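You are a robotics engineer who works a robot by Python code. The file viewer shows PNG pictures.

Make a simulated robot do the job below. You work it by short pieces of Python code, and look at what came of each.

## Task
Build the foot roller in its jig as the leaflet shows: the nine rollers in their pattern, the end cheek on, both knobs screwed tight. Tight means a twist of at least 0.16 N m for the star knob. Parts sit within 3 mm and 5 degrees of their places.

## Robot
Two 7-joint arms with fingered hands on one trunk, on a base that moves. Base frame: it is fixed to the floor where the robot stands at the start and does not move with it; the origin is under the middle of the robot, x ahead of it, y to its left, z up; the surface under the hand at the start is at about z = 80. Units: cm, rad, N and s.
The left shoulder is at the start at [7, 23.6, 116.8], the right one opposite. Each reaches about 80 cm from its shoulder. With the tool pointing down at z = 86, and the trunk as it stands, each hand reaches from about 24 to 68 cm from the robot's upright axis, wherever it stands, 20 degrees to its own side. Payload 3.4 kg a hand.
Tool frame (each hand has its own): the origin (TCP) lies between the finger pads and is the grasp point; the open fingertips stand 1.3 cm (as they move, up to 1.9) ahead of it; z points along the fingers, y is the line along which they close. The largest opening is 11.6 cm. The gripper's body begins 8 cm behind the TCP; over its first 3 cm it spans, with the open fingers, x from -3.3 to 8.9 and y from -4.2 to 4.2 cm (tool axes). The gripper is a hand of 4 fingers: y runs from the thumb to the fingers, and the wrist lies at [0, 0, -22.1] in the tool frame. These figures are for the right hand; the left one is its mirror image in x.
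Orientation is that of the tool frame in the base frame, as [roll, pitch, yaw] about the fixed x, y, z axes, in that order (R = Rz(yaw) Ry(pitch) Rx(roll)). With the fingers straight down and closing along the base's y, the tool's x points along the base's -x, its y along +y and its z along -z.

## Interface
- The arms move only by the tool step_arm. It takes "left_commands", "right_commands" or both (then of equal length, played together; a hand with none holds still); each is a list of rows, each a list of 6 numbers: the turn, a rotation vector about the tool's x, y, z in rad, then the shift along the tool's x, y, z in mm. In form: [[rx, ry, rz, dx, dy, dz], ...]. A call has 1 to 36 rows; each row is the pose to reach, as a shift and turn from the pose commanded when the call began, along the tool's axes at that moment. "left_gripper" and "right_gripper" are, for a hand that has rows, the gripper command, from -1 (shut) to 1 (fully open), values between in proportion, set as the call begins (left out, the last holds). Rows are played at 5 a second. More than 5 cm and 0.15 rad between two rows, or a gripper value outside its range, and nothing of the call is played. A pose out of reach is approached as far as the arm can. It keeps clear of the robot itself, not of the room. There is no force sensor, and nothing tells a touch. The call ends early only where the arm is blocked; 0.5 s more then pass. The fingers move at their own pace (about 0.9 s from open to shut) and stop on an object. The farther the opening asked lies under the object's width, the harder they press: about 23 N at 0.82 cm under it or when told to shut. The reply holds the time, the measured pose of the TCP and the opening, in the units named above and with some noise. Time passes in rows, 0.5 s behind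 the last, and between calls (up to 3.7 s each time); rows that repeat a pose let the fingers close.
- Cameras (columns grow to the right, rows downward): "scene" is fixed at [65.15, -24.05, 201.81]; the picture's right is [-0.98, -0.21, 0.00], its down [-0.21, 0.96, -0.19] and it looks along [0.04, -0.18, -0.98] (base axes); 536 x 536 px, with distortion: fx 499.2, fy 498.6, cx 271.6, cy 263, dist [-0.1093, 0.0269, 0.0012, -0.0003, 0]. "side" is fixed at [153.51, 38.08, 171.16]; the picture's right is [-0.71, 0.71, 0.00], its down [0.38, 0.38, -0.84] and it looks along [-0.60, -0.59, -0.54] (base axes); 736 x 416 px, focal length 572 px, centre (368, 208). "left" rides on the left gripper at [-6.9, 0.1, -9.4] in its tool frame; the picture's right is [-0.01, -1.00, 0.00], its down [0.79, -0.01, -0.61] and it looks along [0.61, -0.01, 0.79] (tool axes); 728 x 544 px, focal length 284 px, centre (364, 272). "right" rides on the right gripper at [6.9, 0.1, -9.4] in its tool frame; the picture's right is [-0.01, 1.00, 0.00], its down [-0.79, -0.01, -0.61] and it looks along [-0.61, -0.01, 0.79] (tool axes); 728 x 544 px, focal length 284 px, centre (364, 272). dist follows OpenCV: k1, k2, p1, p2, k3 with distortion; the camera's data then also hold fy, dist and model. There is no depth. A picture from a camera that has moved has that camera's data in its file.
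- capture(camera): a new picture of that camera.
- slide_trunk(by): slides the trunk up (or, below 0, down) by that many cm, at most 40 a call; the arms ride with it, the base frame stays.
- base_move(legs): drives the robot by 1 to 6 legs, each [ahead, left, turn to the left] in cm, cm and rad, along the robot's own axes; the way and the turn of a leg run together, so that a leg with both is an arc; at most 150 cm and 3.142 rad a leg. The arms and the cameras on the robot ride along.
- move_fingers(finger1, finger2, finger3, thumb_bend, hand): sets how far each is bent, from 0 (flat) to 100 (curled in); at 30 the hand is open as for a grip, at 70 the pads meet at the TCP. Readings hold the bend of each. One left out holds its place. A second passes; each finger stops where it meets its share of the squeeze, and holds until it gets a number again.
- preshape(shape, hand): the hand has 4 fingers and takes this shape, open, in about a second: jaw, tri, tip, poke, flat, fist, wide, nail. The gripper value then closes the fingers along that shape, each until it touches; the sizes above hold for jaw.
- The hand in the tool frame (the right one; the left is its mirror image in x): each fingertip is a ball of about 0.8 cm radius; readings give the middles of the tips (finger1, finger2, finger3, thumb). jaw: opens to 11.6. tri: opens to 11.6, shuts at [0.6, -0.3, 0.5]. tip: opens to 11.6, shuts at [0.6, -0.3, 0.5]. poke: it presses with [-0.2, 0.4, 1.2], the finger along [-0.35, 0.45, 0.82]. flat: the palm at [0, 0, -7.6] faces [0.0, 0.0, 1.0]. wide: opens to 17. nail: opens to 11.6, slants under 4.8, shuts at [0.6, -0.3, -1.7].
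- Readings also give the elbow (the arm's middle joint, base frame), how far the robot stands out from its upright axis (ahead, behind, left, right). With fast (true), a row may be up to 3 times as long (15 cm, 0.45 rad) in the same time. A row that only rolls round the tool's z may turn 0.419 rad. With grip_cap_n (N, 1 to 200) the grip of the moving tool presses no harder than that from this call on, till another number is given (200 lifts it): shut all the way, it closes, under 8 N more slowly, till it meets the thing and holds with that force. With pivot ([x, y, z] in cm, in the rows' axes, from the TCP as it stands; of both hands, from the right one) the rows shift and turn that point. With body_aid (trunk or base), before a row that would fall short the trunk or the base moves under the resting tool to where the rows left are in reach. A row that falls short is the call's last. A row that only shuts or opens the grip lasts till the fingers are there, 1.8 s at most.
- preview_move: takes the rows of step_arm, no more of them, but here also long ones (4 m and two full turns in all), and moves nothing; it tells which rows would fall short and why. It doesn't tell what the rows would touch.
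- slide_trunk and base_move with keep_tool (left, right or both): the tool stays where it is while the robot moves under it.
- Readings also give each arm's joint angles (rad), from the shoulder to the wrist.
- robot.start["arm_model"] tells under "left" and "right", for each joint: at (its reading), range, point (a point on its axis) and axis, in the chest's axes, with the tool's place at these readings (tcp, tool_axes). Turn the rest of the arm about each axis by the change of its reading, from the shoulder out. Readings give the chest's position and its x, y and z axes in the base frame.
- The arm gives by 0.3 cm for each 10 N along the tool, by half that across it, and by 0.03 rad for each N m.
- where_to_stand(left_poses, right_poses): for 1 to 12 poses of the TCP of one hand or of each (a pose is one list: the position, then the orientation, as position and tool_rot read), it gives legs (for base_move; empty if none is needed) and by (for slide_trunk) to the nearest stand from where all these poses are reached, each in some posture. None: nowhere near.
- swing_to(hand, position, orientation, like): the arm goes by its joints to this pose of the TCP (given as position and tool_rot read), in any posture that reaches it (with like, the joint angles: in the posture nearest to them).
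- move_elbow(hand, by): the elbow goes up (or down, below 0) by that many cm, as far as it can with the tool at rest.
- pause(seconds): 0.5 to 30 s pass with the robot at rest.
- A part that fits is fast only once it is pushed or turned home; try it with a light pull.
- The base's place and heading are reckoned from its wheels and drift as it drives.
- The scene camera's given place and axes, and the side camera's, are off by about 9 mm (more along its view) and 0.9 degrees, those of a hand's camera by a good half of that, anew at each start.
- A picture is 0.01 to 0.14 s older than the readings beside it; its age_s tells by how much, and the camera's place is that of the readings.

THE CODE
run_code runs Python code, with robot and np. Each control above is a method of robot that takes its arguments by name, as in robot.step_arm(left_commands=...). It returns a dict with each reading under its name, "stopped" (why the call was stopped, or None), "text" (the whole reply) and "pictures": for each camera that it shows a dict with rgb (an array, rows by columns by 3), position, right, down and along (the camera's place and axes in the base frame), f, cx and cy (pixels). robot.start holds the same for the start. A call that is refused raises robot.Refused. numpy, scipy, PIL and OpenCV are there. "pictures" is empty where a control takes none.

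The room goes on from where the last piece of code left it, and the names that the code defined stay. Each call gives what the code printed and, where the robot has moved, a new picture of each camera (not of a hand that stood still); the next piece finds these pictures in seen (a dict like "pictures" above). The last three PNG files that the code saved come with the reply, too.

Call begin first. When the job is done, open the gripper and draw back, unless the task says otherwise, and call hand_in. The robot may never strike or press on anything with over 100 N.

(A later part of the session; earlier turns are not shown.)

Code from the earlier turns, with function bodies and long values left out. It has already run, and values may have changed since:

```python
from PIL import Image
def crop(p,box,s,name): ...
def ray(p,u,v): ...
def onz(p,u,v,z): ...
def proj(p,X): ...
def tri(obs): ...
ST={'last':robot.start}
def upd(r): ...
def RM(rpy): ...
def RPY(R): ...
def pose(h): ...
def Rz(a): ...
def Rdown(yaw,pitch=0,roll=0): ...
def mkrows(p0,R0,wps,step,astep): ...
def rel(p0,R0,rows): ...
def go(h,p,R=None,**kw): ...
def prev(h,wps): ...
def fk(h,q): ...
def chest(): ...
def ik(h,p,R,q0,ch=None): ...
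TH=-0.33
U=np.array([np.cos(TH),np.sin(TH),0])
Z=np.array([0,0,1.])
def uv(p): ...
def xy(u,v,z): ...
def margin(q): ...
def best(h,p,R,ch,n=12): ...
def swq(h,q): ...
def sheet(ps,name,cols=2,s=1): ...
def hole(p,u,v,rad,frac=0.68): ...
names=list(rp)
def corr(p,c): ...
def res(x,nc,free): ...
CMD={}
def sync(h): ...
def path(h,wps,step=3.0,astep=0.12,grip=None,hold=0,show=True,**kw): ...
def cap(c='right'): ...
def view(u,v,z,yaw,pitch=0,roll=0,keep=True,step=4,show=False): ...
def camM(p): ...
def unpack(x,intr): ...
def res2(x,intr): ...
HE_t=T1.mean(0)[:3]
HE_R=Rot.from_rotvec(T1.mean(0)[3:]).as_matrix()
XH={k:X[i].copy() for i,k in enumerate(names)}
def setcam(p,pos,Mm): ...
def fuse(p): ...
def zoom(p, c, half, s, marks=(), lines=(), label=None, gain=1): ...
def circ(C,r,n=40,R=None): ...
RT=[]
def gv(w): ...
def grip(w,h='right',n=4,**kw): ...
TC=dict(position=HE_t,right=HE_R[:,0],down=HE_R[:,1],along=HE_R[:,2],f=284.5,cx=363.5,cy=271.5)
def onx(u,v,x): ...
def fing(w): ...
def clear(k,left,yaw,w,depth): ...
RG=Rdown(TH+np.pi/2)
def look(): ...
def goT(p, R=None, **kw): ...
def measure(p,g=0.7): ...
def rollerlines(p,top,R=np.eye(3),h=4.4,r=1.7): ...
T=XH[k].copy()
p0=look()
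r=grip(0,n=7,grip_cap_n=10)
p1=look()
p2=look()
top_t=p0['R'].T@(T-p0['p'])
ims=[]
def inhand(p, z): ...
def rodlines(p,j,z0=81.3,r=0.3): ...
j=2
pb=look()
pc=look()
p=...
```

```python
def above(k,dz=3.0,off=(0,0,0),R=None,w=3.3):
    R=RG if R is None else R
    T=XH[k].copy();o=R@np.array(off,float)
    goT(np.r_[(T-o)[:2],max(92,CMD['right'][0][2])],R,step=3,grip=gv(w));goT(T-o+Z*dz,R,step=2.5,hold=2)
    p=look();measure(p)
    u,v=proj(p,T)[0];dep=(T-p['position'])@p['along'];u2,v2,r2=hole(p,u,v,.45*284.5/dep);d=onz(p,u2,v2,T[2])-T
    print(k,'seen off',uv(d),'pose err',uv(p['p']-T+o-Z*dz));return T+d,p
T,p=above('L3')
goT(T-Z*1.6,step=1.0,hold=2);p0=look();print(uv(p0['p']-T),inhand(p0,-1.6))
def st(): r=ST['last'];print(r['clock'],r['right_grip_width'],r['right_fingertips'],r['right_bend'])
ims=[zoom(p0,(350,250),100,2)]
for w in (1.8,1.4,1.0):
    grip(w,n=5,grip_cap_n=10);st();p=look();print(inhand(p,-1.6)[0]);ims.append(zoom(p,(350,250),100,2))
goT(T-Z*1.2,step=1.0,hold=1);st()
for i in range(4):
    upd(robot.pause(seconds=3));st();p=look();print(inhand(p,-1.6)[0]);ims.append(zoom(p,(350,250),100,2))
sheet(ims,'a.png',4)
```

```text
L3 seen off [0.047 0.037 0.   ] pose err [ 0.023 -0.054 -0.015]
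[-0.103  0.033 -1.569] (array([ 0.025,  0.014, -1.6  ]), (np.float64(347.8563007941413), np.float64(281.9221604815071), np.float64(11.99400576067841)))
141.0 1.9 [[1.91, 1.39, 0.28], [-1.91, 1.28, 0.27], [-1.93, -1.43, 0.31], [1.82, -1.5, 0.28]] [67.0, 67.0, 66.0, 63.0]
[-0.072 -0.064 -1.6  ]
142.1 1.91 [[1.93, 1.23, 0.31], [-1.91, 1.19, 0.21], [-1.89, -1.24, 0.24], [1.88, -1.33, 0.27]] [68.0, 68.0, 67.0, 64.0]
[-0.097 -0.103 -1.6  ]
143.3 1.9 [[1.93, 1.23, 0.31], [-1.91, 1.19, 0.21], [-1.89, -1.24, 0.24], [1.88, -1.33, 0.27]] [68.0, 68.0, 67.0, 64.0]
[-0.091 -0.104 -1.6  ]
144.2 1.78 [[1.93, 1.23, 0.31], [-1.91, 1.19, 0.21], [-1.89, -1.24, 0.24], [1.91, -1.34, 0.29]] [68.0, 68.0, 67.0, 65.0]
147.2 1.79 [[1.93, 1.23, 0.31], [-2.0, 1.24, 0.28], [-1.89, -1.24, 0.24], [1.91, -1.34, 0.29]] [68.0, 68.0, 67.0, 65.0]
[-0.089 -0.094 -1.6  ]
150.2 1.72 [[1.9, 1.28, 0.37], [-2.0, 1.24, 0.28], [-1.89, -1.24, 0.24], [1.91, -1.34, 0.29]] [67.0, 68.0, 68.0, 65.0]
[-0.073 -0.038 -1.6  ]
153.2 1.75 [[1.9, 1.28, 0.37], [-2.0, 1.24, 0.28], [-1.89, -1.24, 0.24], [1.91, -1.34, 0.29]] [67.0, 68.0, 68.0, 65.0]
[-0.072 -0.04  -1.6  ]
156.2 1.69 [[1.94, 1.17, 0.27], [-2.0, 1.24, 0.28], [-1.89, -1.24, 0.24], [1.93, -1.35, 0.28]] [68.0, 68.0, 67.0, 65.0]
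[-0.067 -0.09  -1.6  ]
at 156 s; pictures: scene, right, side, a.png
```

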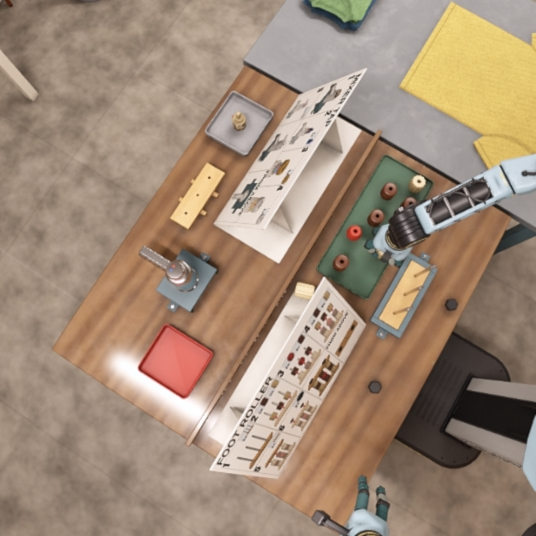

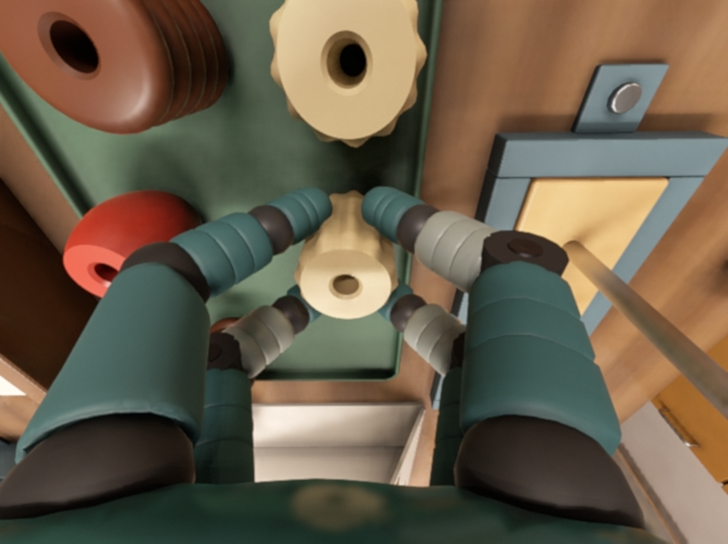

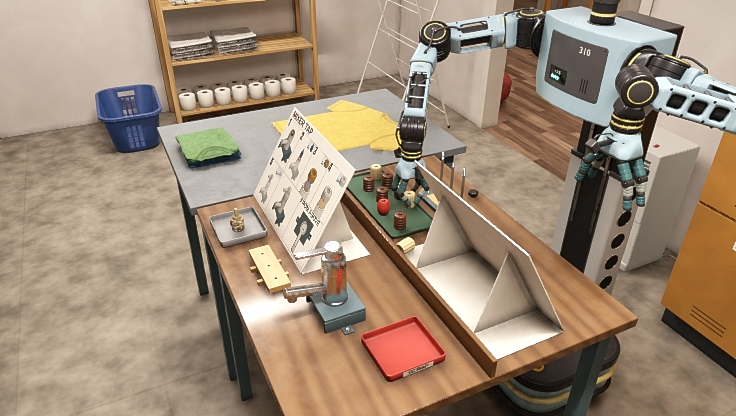

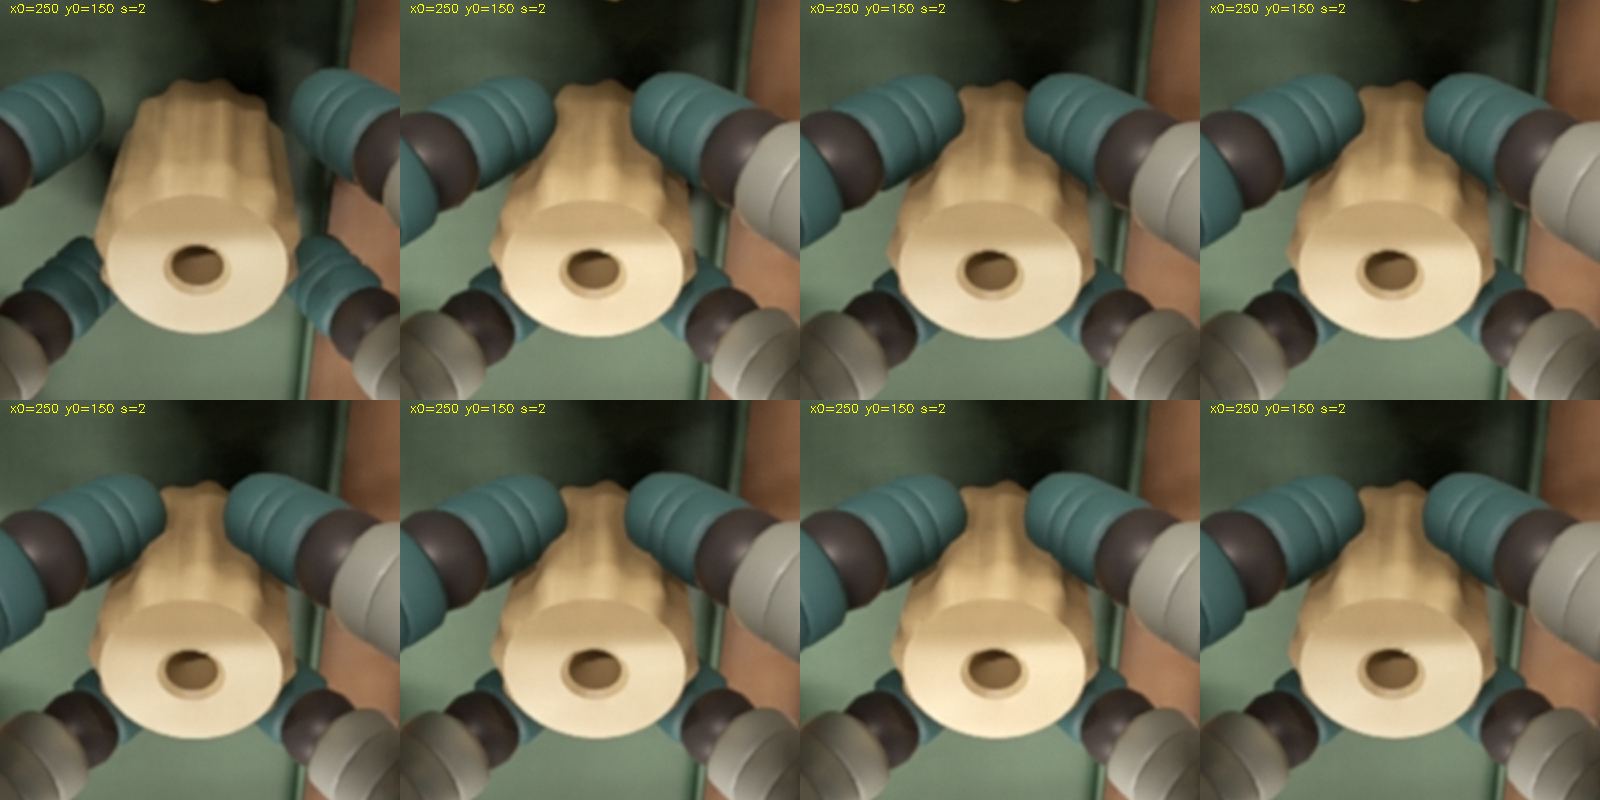

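```python
grip(1.35,n=2,grip_cap_n=10);st()
p0c,R0c=CMD['right']
ims=[]
for i in range(3):
    path('right',[(p0c+Z*2,R0c),(p0c+Z*.3,R0c),(p0c+Z*2,R0c),(p0c+Z*.6+U*0.8,R0c),(p0c+Z*.6-U*0.8,R0c),(p0c+Z*.2,R0c)],step=3,show=False);st()
    p=look();print(inhand(p,-1.6)[0]);ims.append(zoom(p,(350,250),100,2))
upd(robot.pause(seconds=15));st();p=look();print(inhand(p,-1.6)[0]);ims.append(zoom(p,(350,250),100,2))
sheet(ims,'a.png',4)
```

```text
156.8 1.69 [[1.94, 1.17, 0.27], [-2.0, 1.24, 0.28], [-1.89, -1.24, 0.24], [1.93, -1.35, 0.28]] [68.0, 68.0, 67.0, 65.0]
158.5 1.72 [[1.94, 1.17, 0.27], [-2.0, 1.24, 0.28], [-1.89, -1.24, 0.24], [1.89, -1.36, 0.28]] [68.0, 68.0, 67.0, 65.0]
[-0.063 -0.093 -1.6  ]
160.3 1.71 [[1.94, 1.17, 0.27], [-2.0, 1.24, 0.28], [-1.89, -1.24, 0.24], [1.89, -1.36, 0.28]] [68.0, 68.0, 67.0, 65.0]
[-0.046 -0.092 -1.6  ]
162.0 1.72 [[1.94, 1.17, 0.27], [-2.0, 1.24, 0.28], [-1.89, -1.24, 0.24], [1.89, -1.36, 0.28]] [68.0, 68.0, 67.0, 65.0]
[-0.052 -0.108 -1.6  ]
177.0 1.68 [[1.94, 1.17, 0.27], [-2.0, 1.24, 0.28], [-1.89, -1.24, 0.24], [1.91, -1.5, 0.3]] [68.0, 68.0, 67.0, 65.0]
[-0.057 -0.121 -1.6  ]
at 177 s; pictures: scene, side, a.png
```

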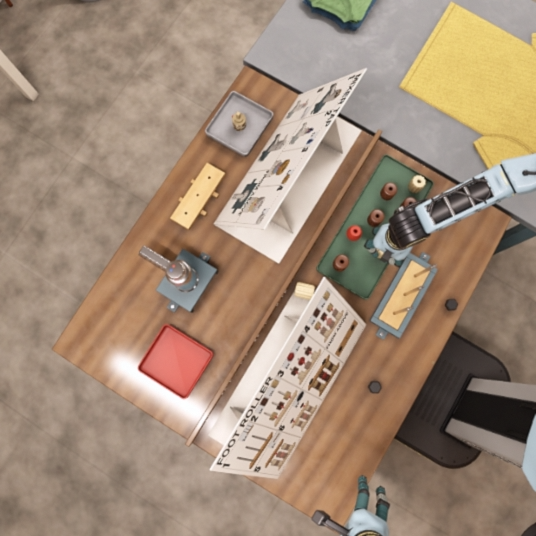

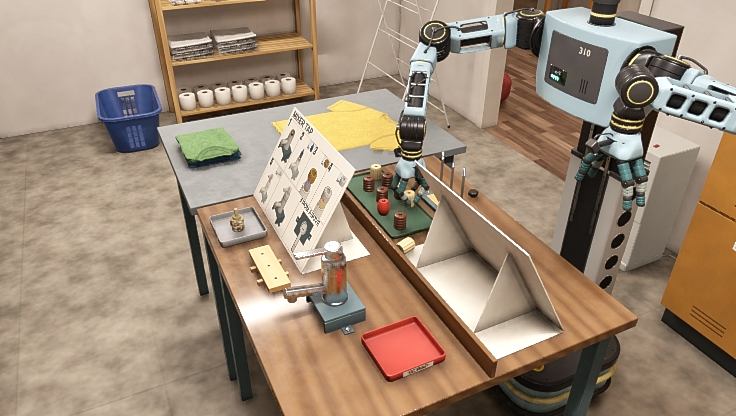

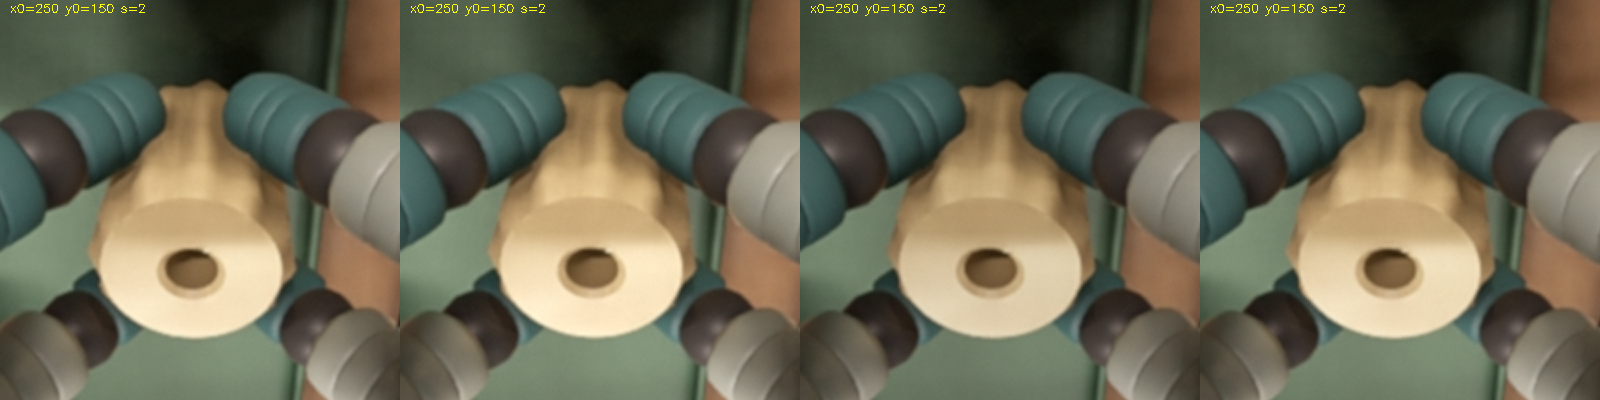

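```python
def held(z,show=True):
    p=look();t,(u,v,r)=inhand(p,z);w=ST['last']['right_grip_width']
    if show:print('  held',t,round(r,1),'w',w,'tcp',uv(p['p']))
    if w<1.0 or np.hypot(*t[:2])>0.45: raise RuntimeError('grip changed')
    return p,t
j=2;zt=-1.6
for z in (89,95,101.2):
    goT(np.r_[T[:2],z],step=1.5);held(zt)
goT(np.r_[RT[j][:2],101.2],step=1.2,hold=1);p,t=held(zt);measure(p)
goT(RT[j]+Z*3.3-RG@np.r_[t[:2],0],step=.5,hold=2);p,t=held(zt);measure(p);print(uv(p['p']+p['R']@np.r_[t[:2],2.8]-RT[j]))
Image.fromarray(zoom(p,(350,170),(130,170),3.2,lines=rodlines(p,2)+[proj(p,circ(t_,.25)) for t_ in RT]+rollerlines(p,p['p']+p['R']@t))).save('a.png')
```

```text
held [-0.069 -0.086 -1.6  ] 11.9 w 1.72 tcp [ 58.169 -36.421  89.026]
  held [-0.066 -0.095 -1.6  ] 12.0 w 1.72 tcp [ 58.192 -36.38   94.963]
  held [-0.067 -0.081 -1.6  ] 11.7 w 1.73 tcp [ 58.281 -36.413 101.226]
  held [-0.045 -0.101 -1.6  ] 12.2 w 1.7 tcp [ 48.069 -24.619 101.208]
  held [-0.047 -0.09  -1.6  ] 12.2 w 1.7 tcp [ 48.131 -24.484 100.398]
[0.016 0.096 0.517]
at 186 s; pictures: scene, right, side, a.png
```

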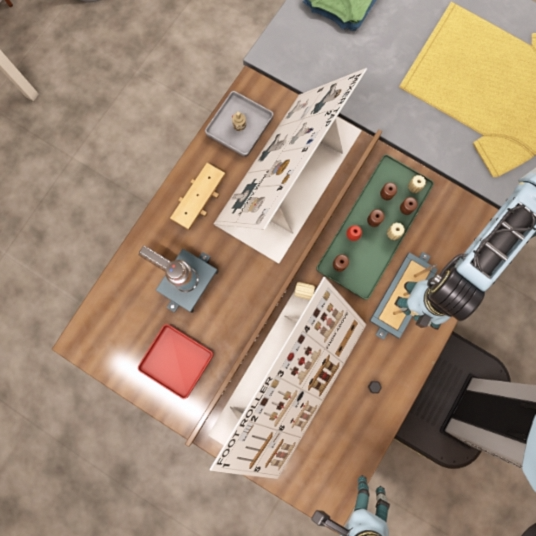

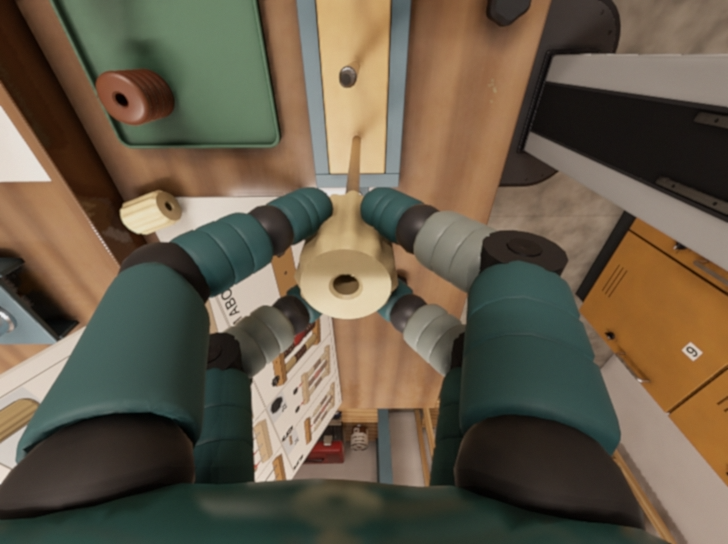

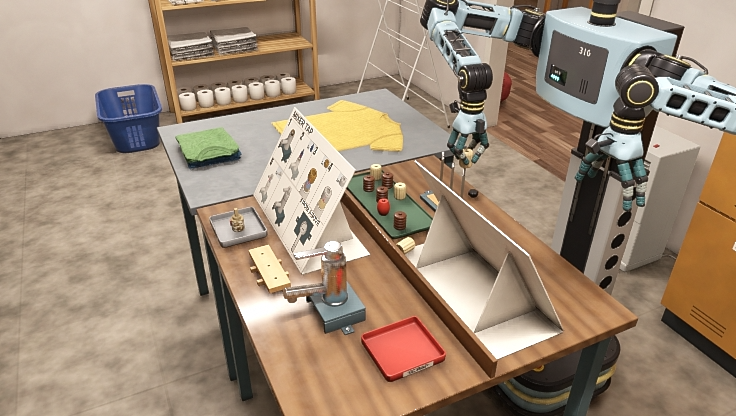

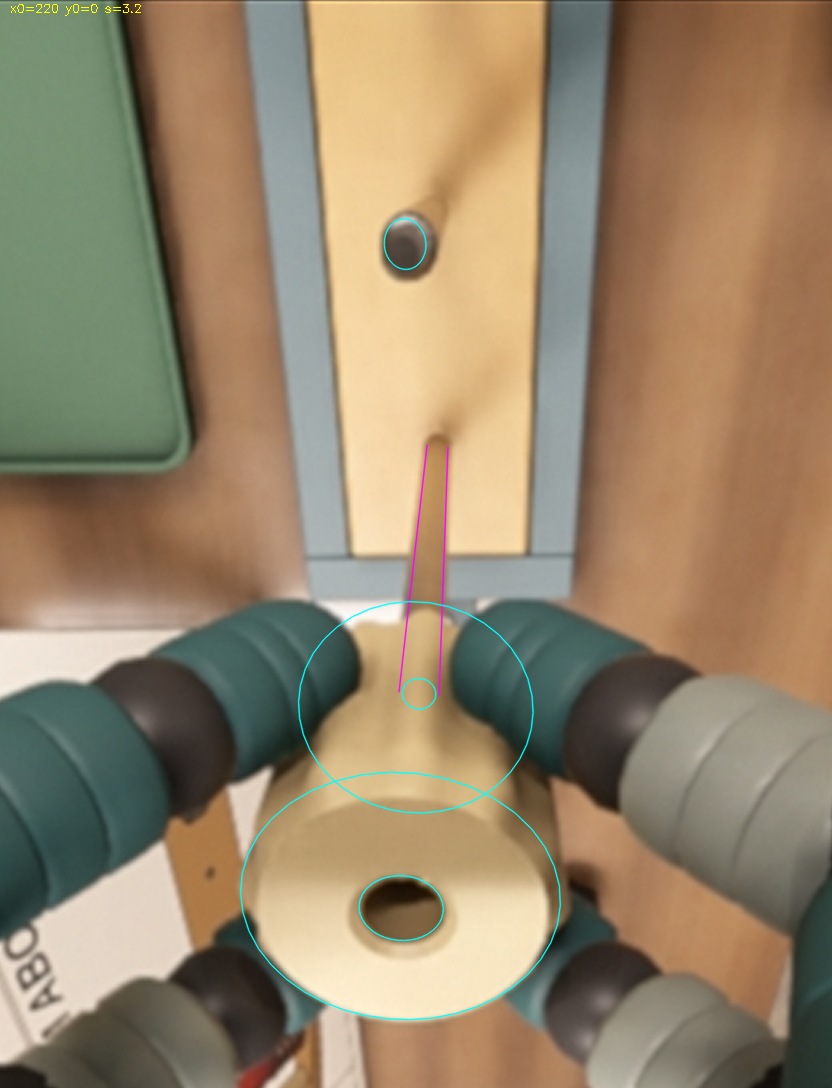

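```python
def descend(j,zt,zs,t0,tol=0.2):
    ims=[]
    for z in zs:
        goT(np.r_[RT[j][:2],z]-RG@np.r_[t0[:2],0],step=.5,hold=1);p,t=held(zt)
        ims.append(zoom(p,(350,250),100,2,label=f'{z:.1f}'))
        if np.hypot(*(t-t0)[:2])>tol: print('shifted');break
    return ims
t0=t
ims=descend(j,zt,RT[j][2]+2.8-np.array([.3,.7,1.5,2.5]),t0)
sheet(ims,'a.png',4)
```

```text
held [-0.047 -0.093 -1.6  ] 12.1 w 1.7 tcp [ 48.064 -24.616  99.659]
  held [-0.043 -0.092 -1.6  ] 12.2 w 1.7 tcp [ 48.046 -24.632  99.181]
  held [-0.044 -0.094 -1.6  ] 12.1 w 1.7 tcp [ 48.098 -24.576  98.306]
  held [-0.052 -0.09  -1.6  ] 12.2 w 1.72 tcp [ 48.11  -24.611  97.361]
at 191 s; pictures: scene, right, side, a.png
```

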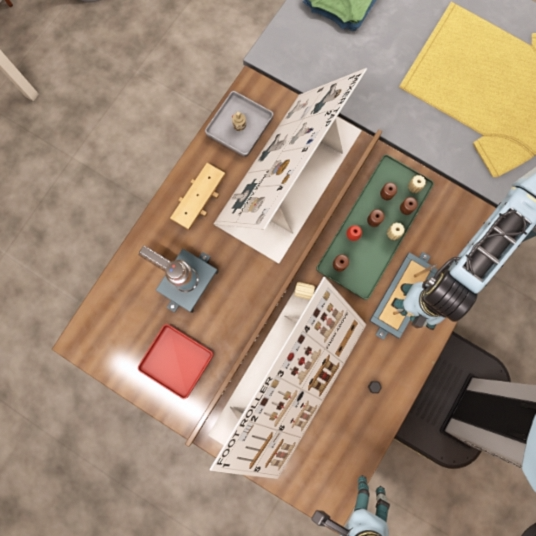

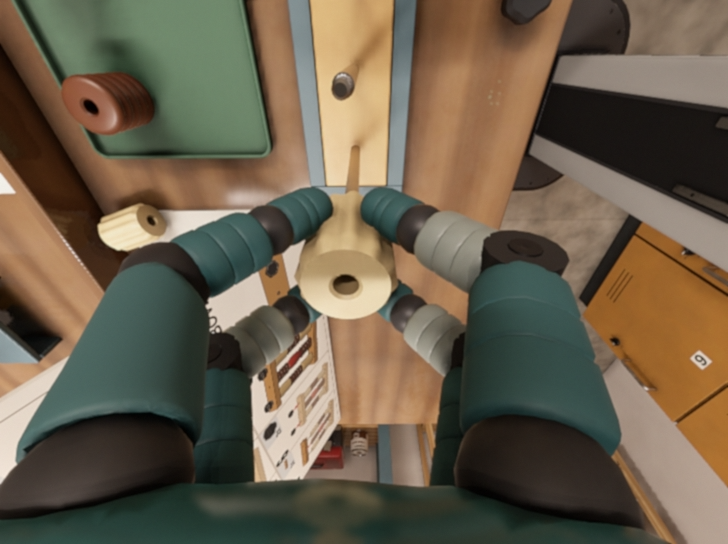

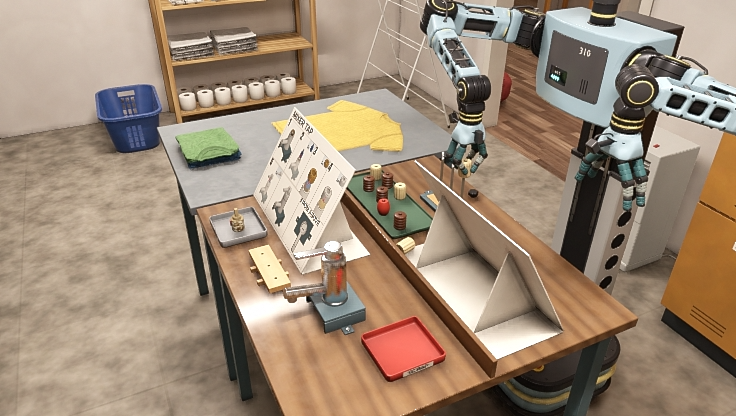

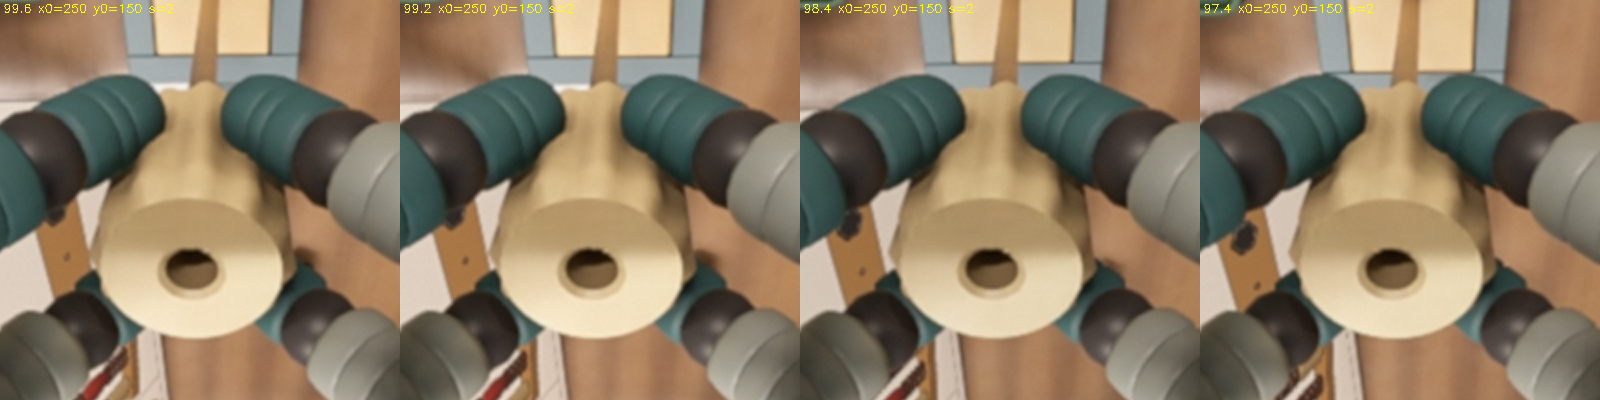

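```python
for z in (94.5,92,90.5):
    goT(np.r_[RT[j][:2],z]-RG@np.r_[t0[:2],0],step=.8,hold=1);p=look();print(ST['last']['right_grip_width'],uv(p['p']))
pa=p
grip(3.6,n=5);pb=look()
goT(np.r_[RT[j][:2],101],step=2);pc=look()
sheet([pa,pb,pc],'a.png',2)
```

```text
1.71 [ 48.082 -24.579  94.411]
1.71 [ 48.183 -24.611  91.951]
1.73 [ 48.133 -24.639  90.495]
at 199 s; pictures: scene, right, side, a.png
```

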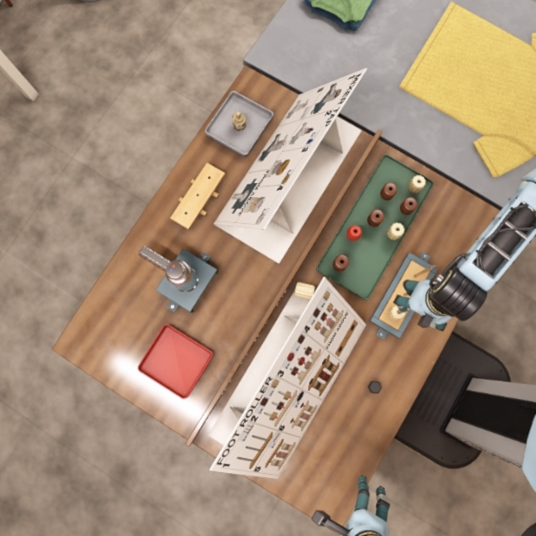

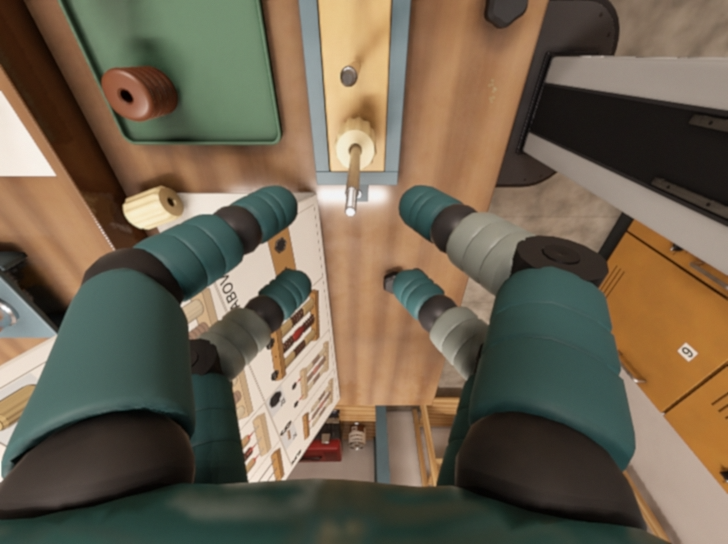

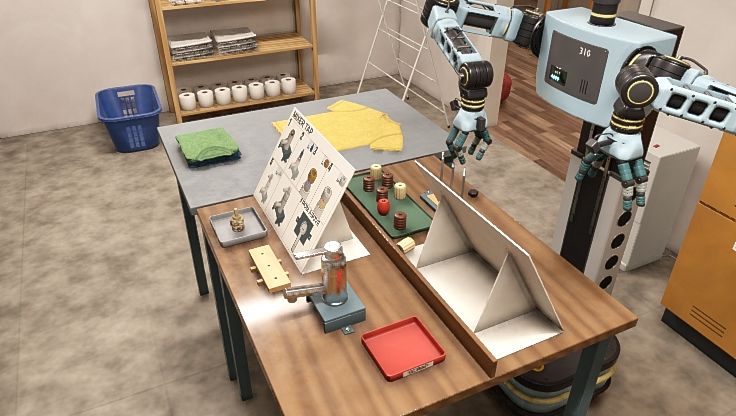

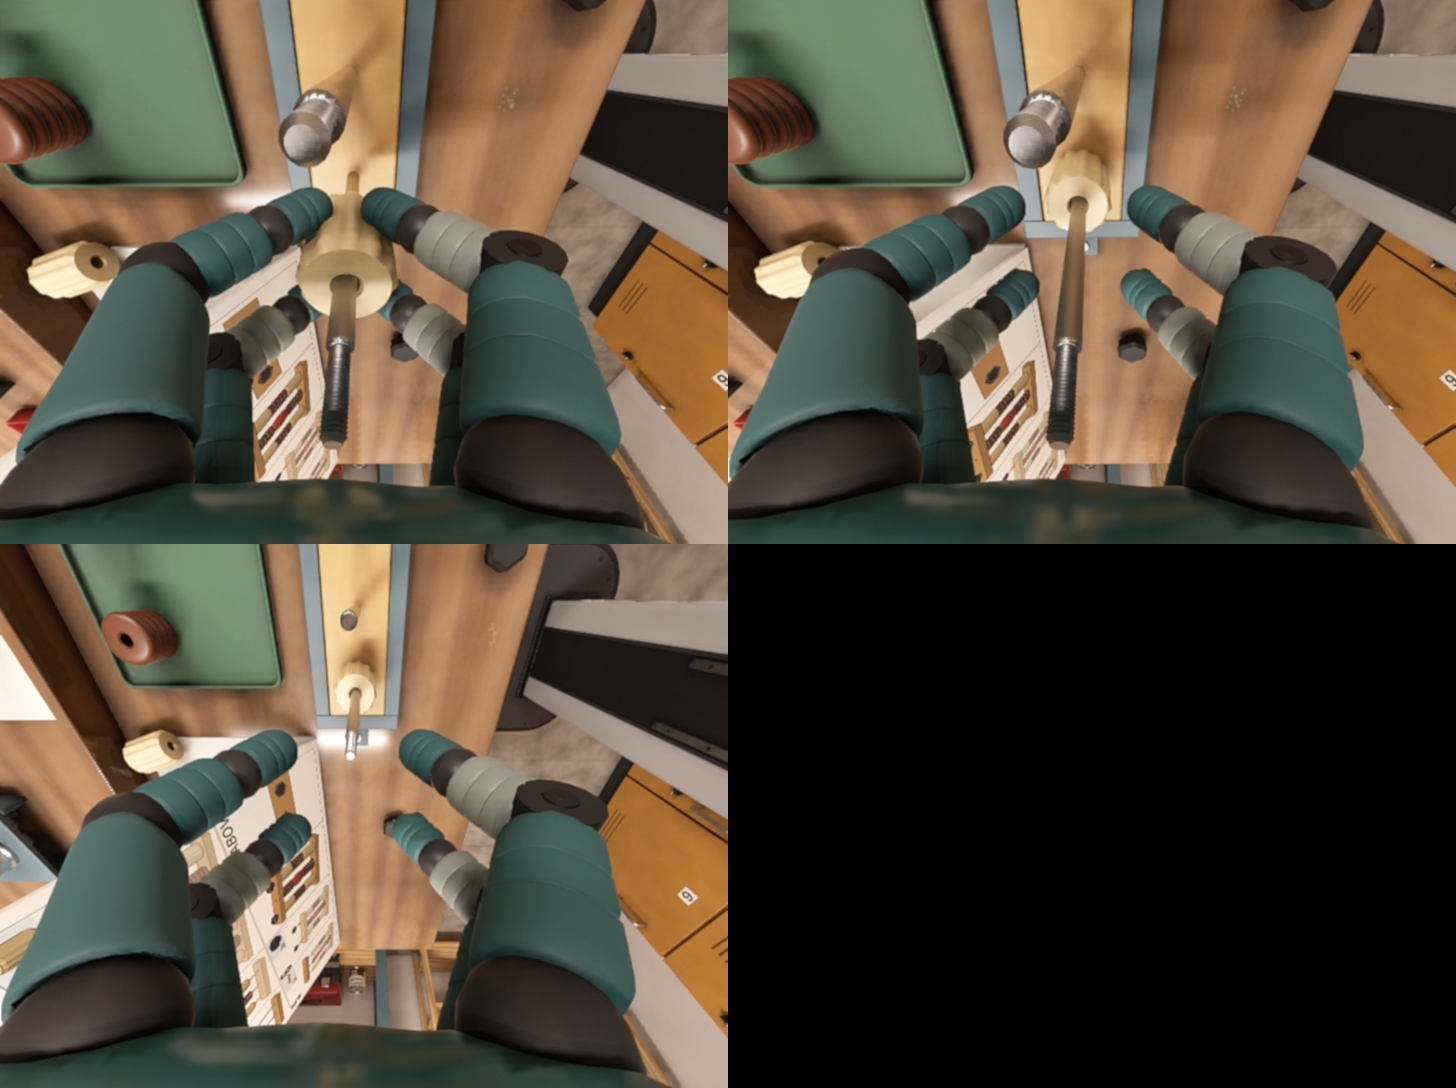

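```python
def pick(k,zt=-1.6,R=None,under=0.38):
    T,p=above(k,R=R)
    goT(T+Z*zt,R,step=1.0,hold=2);p0=look();t,_=inhand(p0,zt);print('before',t,uv(p0['p']-T))
    ims=[zoom(p0,(350,250),100,2)]
    for w in (2.3,1.8,1.4):
        r=grip(w,n=4,grip_cap_n=10);st()
    p=look();ims.append(zoom(p,(350,250),100,2));print(inhand(p,zt)[0])
    goT(T+Z*(zt+.5),R,step=.5,hold=1);st();p=look();ims.append(zoom(p,(350,250),100,2));print(inhand(p,zt)[0])
    p0c,R0c=CMD['right']
    path('right',[(p0c+Z*1.5,R0c),(p0c,R0c),(p0c+Z*1.5,R0c),(p0c,R0c)],step=3,show=False);upd(robot.pause(seconds=4));st()
    p=look();ims.append(zoom(p,(350,250),100,2));print(inhand(p,zt)[0])
    sheet(ims,'a.png',4);return T
T=pick('D4')
```

```text
D4 seen off [0.04  0.017 0.   ] pose err [0.164 0.018 0.045]
before [ 0.21   0.014 -1.6  ] [ 0.053  0.024 -1.555]
205.3 2.21 [[1.92, 1.91, 0.54], [-1.92, 1.99, 0.51], [-1.89, -1.88, 0.51], [1.84, -2.04, 0.56]] [62.0, 62.0, 62.0, 63.0]
206.6 1.83 [[1.92, 1.72, 0.49], [-1.85, 1.84, 0.32], [-1.94, -1.82, 0.48], [1.91, -1.74, 0.5]] [64.0, 64.0, 63.0, 64.0]
207.8 1.68 [[1.93, 1.35, 0.31], [-1.9, 1.03, 0.32], [-1.89, -1.32, 0.29], [1.88, -1.2, 0.26]] [67.0, 68.0, 67.0, 65.0]
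[ 0.015 -0.062 -1.6  ]
208.6 1.62 [[1.93, 1.35, 0.31], [-1.81, 1.16, 0.34], [-1.88, -1.36, 0.37], [1.88, -1.2, 0.26]] [67.0, 68.0, 67.0, 65.0]
[ 0.014 -0.06  -1.6  ]
214.0 1.59 [[1.99, 1.24, 0.4], [-1.81, 1.16, 0.34], [-1.92, -1.44, 0.35], [1.93, -1.25, 0.38]] [67.0, 68.0, 66.0, 65.0]
[ 0.052 -0.065 -1.6  ]
at 214 s; pictures: scene, right, side, a.png
```

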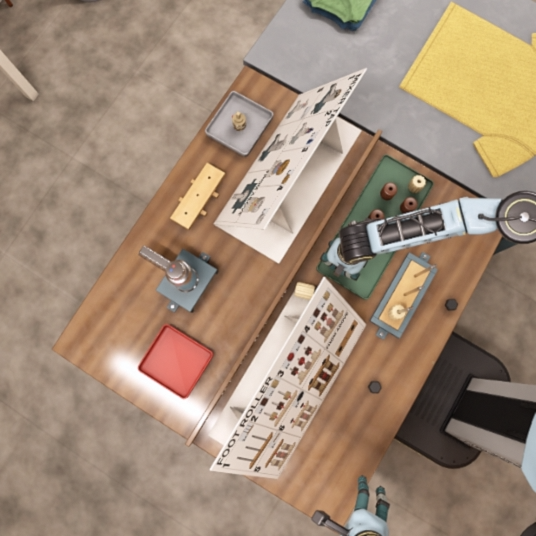

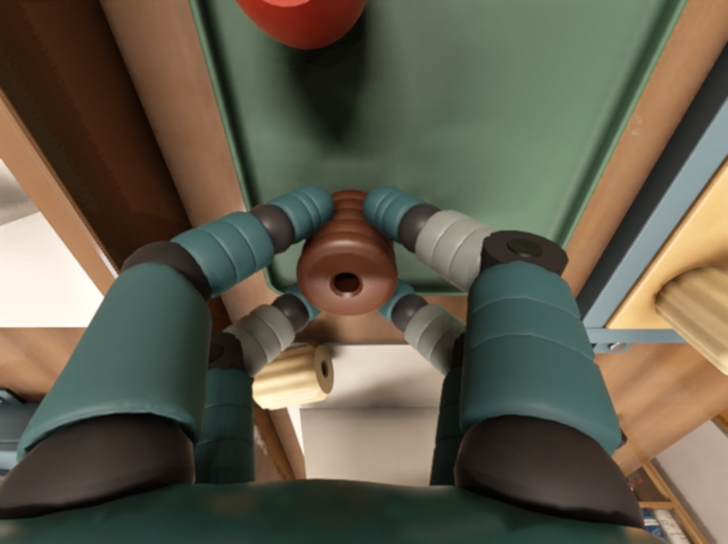

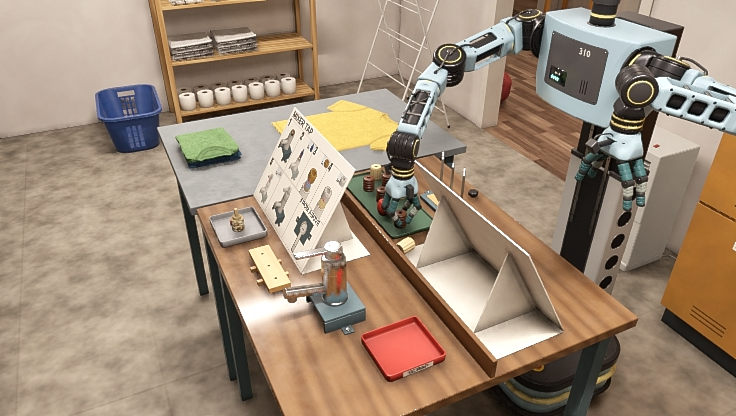

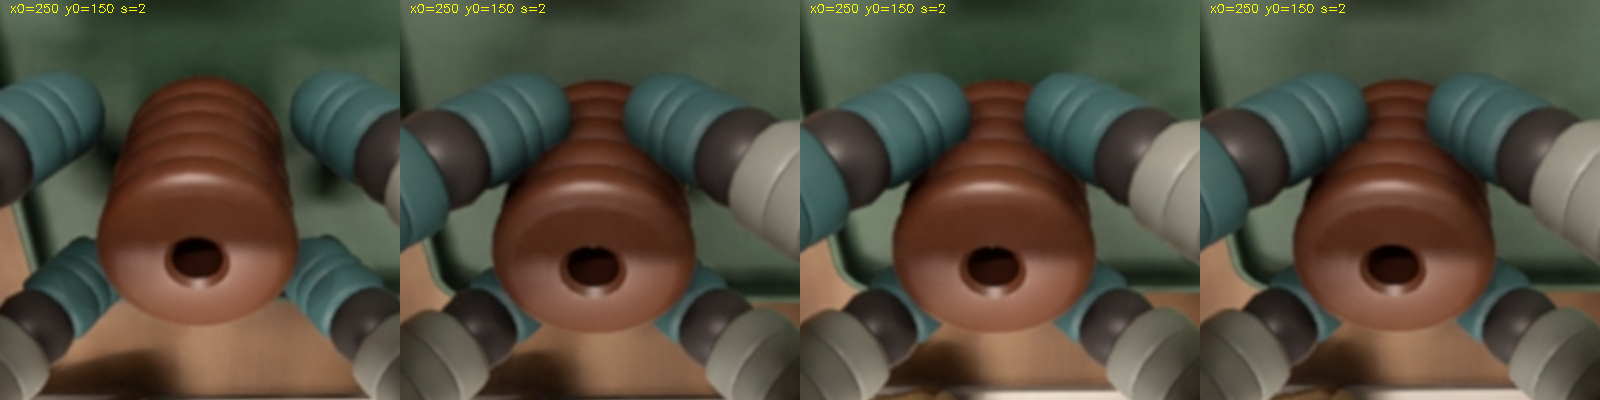

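```python
def place(T,j,layer,zt=-1.6,release=True):
    zb=4.4+zt
    for z in (89,95,97.1+zb+1.3):
        goT(np.r_[T[:2],z],step=1.5);held(zt,show=False)
    goT(np.r_[RT[j][:2],z],step=1.2,hold=1);p,t=held(zt);measure(p)
    off=np.r_[t[:2]*np.array([0.5,1]),0]
    for i in range(2):
        goT(RT[j]+Z*(zb+.5-.1*i)-RG@off,step=.5,hold=2);p,t=held(zt,show=False);measure(p,.6);print('  over tip',uv(p['p']+p['R']@(off+[0,0,zb])-RT[j]))
    ims=[zoom(p,(350,200),100,2,lines=rodlines(p,j))];t0=t
    for d in (.3,.7,1.5,2.5):
        z=RT[j][2]+zb-d
        goT(np.r_[RT[j][:2],z]-RG@off,step=.5,hold=1);p,t=held(zt)
        if np.hypot(*(t-t0)[:2])>0.2 or p['p'][2]-z>0.25:
            sheet(ims+[zoom(p,(350,200),100,2)],'a.png',2);raise RuntimeError('shifted')
    ims.append(zoom(p,(350,250),100,2))
    zend=max(90.5,81.3+4.4*layer+zb+0.25)
    while z>zend+.01:
        z=max(zend,z-2.5);goT(np.r_[RT[j][:2],z]-RG@off,step=.8,hold=1);p=look();print('  ',ST['last']['right_grip_width'],uv(p['p']))
        if p['p'][2]-z>0.3: raise RuntimeError('stuck')
    ims.append(zoom(p,(350,290),200,1))
    if release:
        grip(3.6,n=5);p=look();ims.append(zoom(p,(350,290),200,1))
        goT(np.r_[RT[j][:2],101],step=2)
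    sheet(ims,'a.png',4)
place(T,1,0)
```

```text
held [-0.027 -0.091 -1.6  ] 13.3 w 1.6 tcp [ 47.984 -30.085 101.161]
  over tip [-0.055 -0.151  0.397]
  over tip [0.124 0.071 0.402]
  held [-0.026 -0.091 -1.6  ] 13.3 w 1.6 tcp [ 48.039 -30.091  98.737]
  held [-0.026 -0.09  -1.6  ] 13.3 w 1.6 tcp [ 48.103 -29.987  98.346]
  held [-0.022 -0.091 -1.6  ] 13.3 w 1.6 tcp [ 48.018 -30.086  97.574]
  held [-0.023 -0.087 -1.6  ] 13.4 w 1.6 tcp [ 48.025 -29.956  96.505]
   1.62 [ 48.037 -30.018  94.006]
   1.62 [ 48.073 -30.092  91.543]
   1.62 [ 47.991 -30.017  90.464]
at 234 s; pictures: scene, right, side, a.png
```

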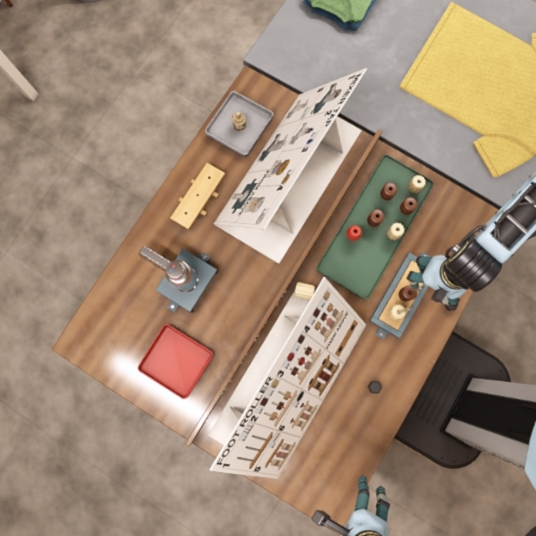

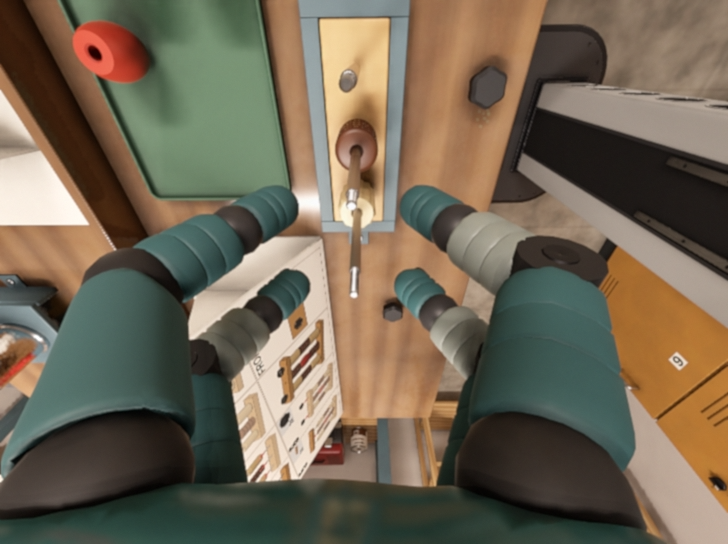

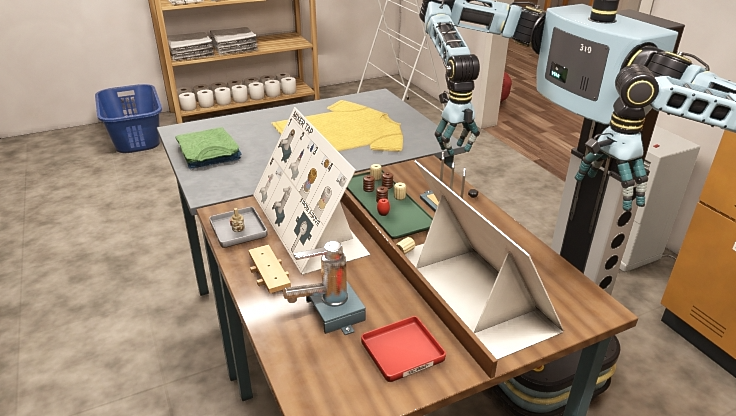

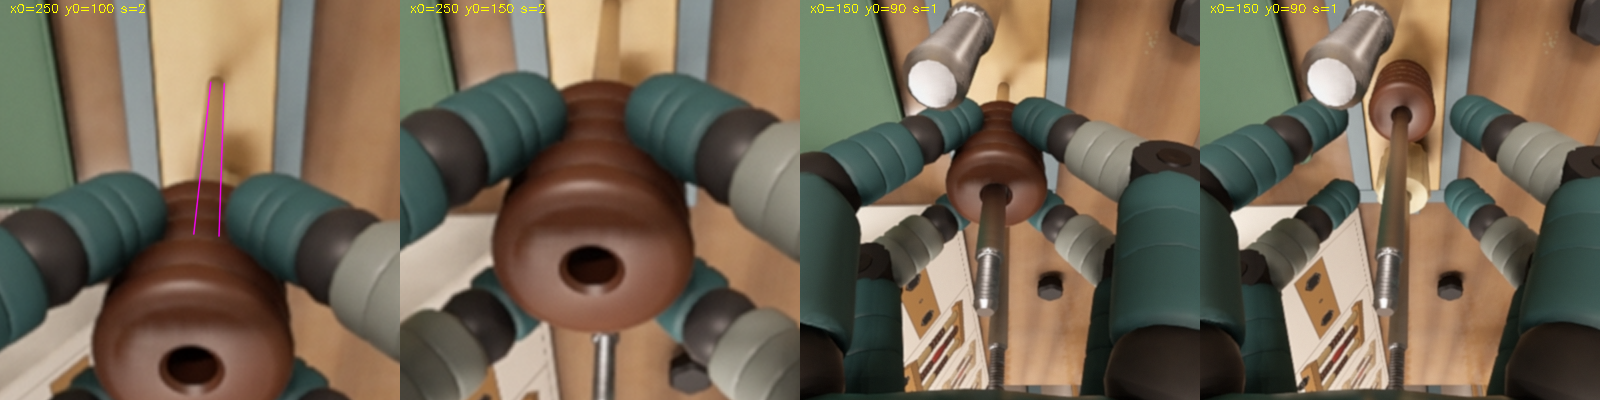

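```python
def pick(k,zt=-1.6,R=None,w0=3.3,off=(0,0,0),ws=(2.3,1.8,1.4)):
    R=RG if R is None else R
    T,p=above(k,R=R,w=w0,off=off);o=R@np.array(off,float)
    goT(T-o+Z*zt,R,step=1.0,hold=2);p0=look();t,_=inhand(p0,zt);print('before',t,uv(p0['p']-T))
    ims=[zoom(p0,(350,250),200,1)]
    if np.any(o): 
        grip(2.3,n=3,grip_cap_n=10);goT(T+Z*zt,R,step=1.0)
    for w in ws:
        r=grip(w,n=4,grip_cap_n=10)
    st();p=look();ims.append(zoom(p,(350,250),100,2));t1=inhand(p,zt)[0];print(t1)
    goT(T+Z*(zt+.5),R,step=.5,hold=1)
    p0c,R0c=CMD['right']
    path('right',[(p0c+Z*1.2,R0c),(p0c,R0c)],step=3,show=False);upd(robot.pause(seconds=2));st()
    p=look();ims.append(zoom(p,(350,250),100,2));t2=inhand(p,zt)[0];print(t2)
    sheet(ims,'b.png',3)
    if np.linalg.norm(t2-t1)>0.15 or ST['last']['right_grip_width']<1.42: raise RuntimeError('doubtful hold')
    return T
goT(xy(56,-36,101),step=3)
T=pick('L1');place(T,0,0)
```

```text
L1 seen off [-0.026  0.035  0.   ] pose err [ 0.05   0.077 -0.02 ]
before [ 0.023 -0.045 -1.6  ] [ 0.002 -0.022 -1.632]
244.6 1.54 [[2.04, 1.47, 0.42], [-2.02, 1.44, 0.34], [-1.89, -1.41, 0.38], [1.73, -1.44, 0.4]] [66.0, 66.0, 66.0, 65.0]
[-0.009  0.02  -1.6  ]
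248.7 1.34 [[1.86, 1.49, 0.37], [-1.89, 1.44, 0.37], [-1.93, -1.36, 0.31], [1.93, -1.42, 0.36]] [66.0, 66.0, 66.0, 65.0]
[ 0.044  0.004 -1.6  ]
Traceback (most recent call last):
  File "code36", line 20, in <module>
    T=pick('L1');place(T,0,0)
  File "code36", line 17, in pick
    if np.linalg.norm(t2-t1)>0.15 or ST['last']['right_grip_width']<1.42: raise RuntimeError('doubtful hold')
                                                                          ^^^^^^^^^^^^^^^^^^^^^^^^^^^^^^^^^^^
RuntimeError: doubtful hold
at 249 s; pictures: scene, right, side, b.png
```

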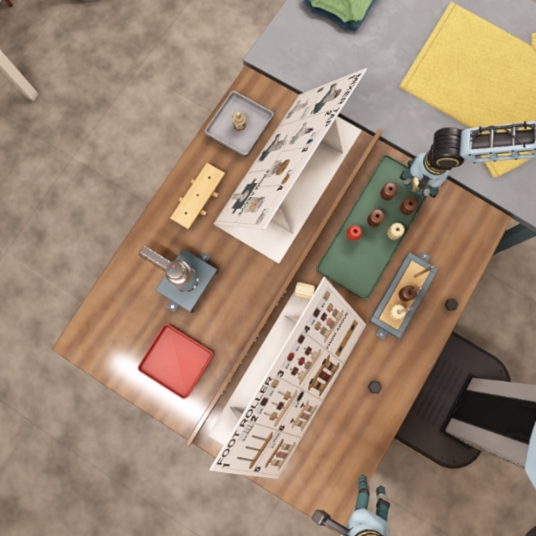

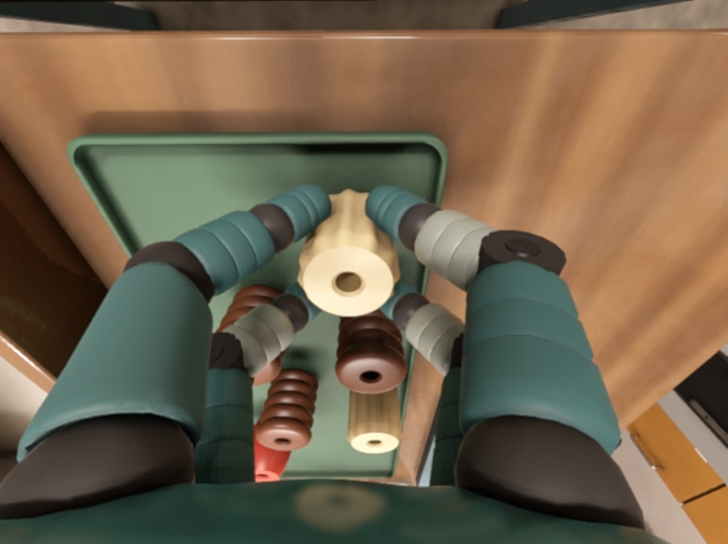

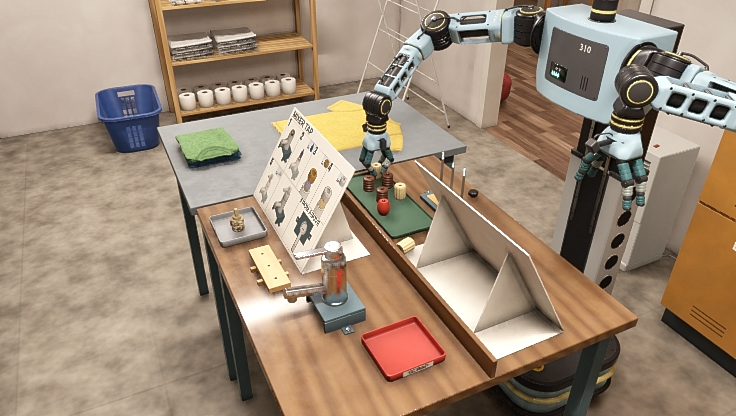

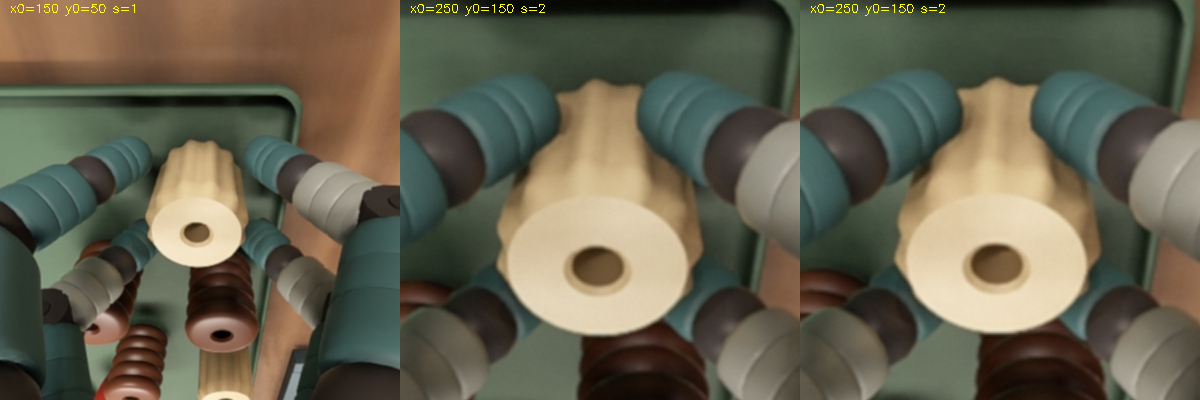

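```python
T=XH['L1'].copy()
def shake(zt=-1.6,name='b.png'):
    p=look();t1=inhand(p,zt)[0];ims=[zoom(p,(350,250),100,2)]
    p0c,R0c=CMD['right']
    path('right',[(p0c+Z*1.5,R0c),(p0c,R0c),(p0c+Z*1.5,R0c),(p0c,R0c)],step=3,show=False);st();upd(robot.pause(seconds=5));st()
    p=look();t2=inhand(p,zt)[0];ims.append(zoom(p,(350,250),100,2));print(t1,t2);sheet(ims,name,2)
grip(1.05,n=4,grip_cap_n=10);st();shake()
```

```text
249.6 1.34 [[1.92, 1.21, 0.36], [-1.96, 1.17, 0.43], [-1.9, -1.23, 0.42], [1.88, -1.26, 0.43]] [67.0, 67.0, 67.0, 66.0]
251.0 1.38 [[1.94, 1.29, 0.44], [-1.83, 1.33, 0.41], [-1.91, -1.2, 0.36], [1.88, -1.26, 0.43]] [67.0, 67.0, 68.0, 66.0]
256.0 1.32 [[1.88, 1.18, 0.46], [-1.96, 1.14, 0.41], [-1.89, -1.22, 0.37], [1.88, -1.26, 0.43]] [67.0, 67.0, 68.0, 66.0]
[ 0.005 -0.02  -1.6  ] [-0.008 -0.012 -1.6  ]
at 256 s; pictures: scene, side, b.png
```

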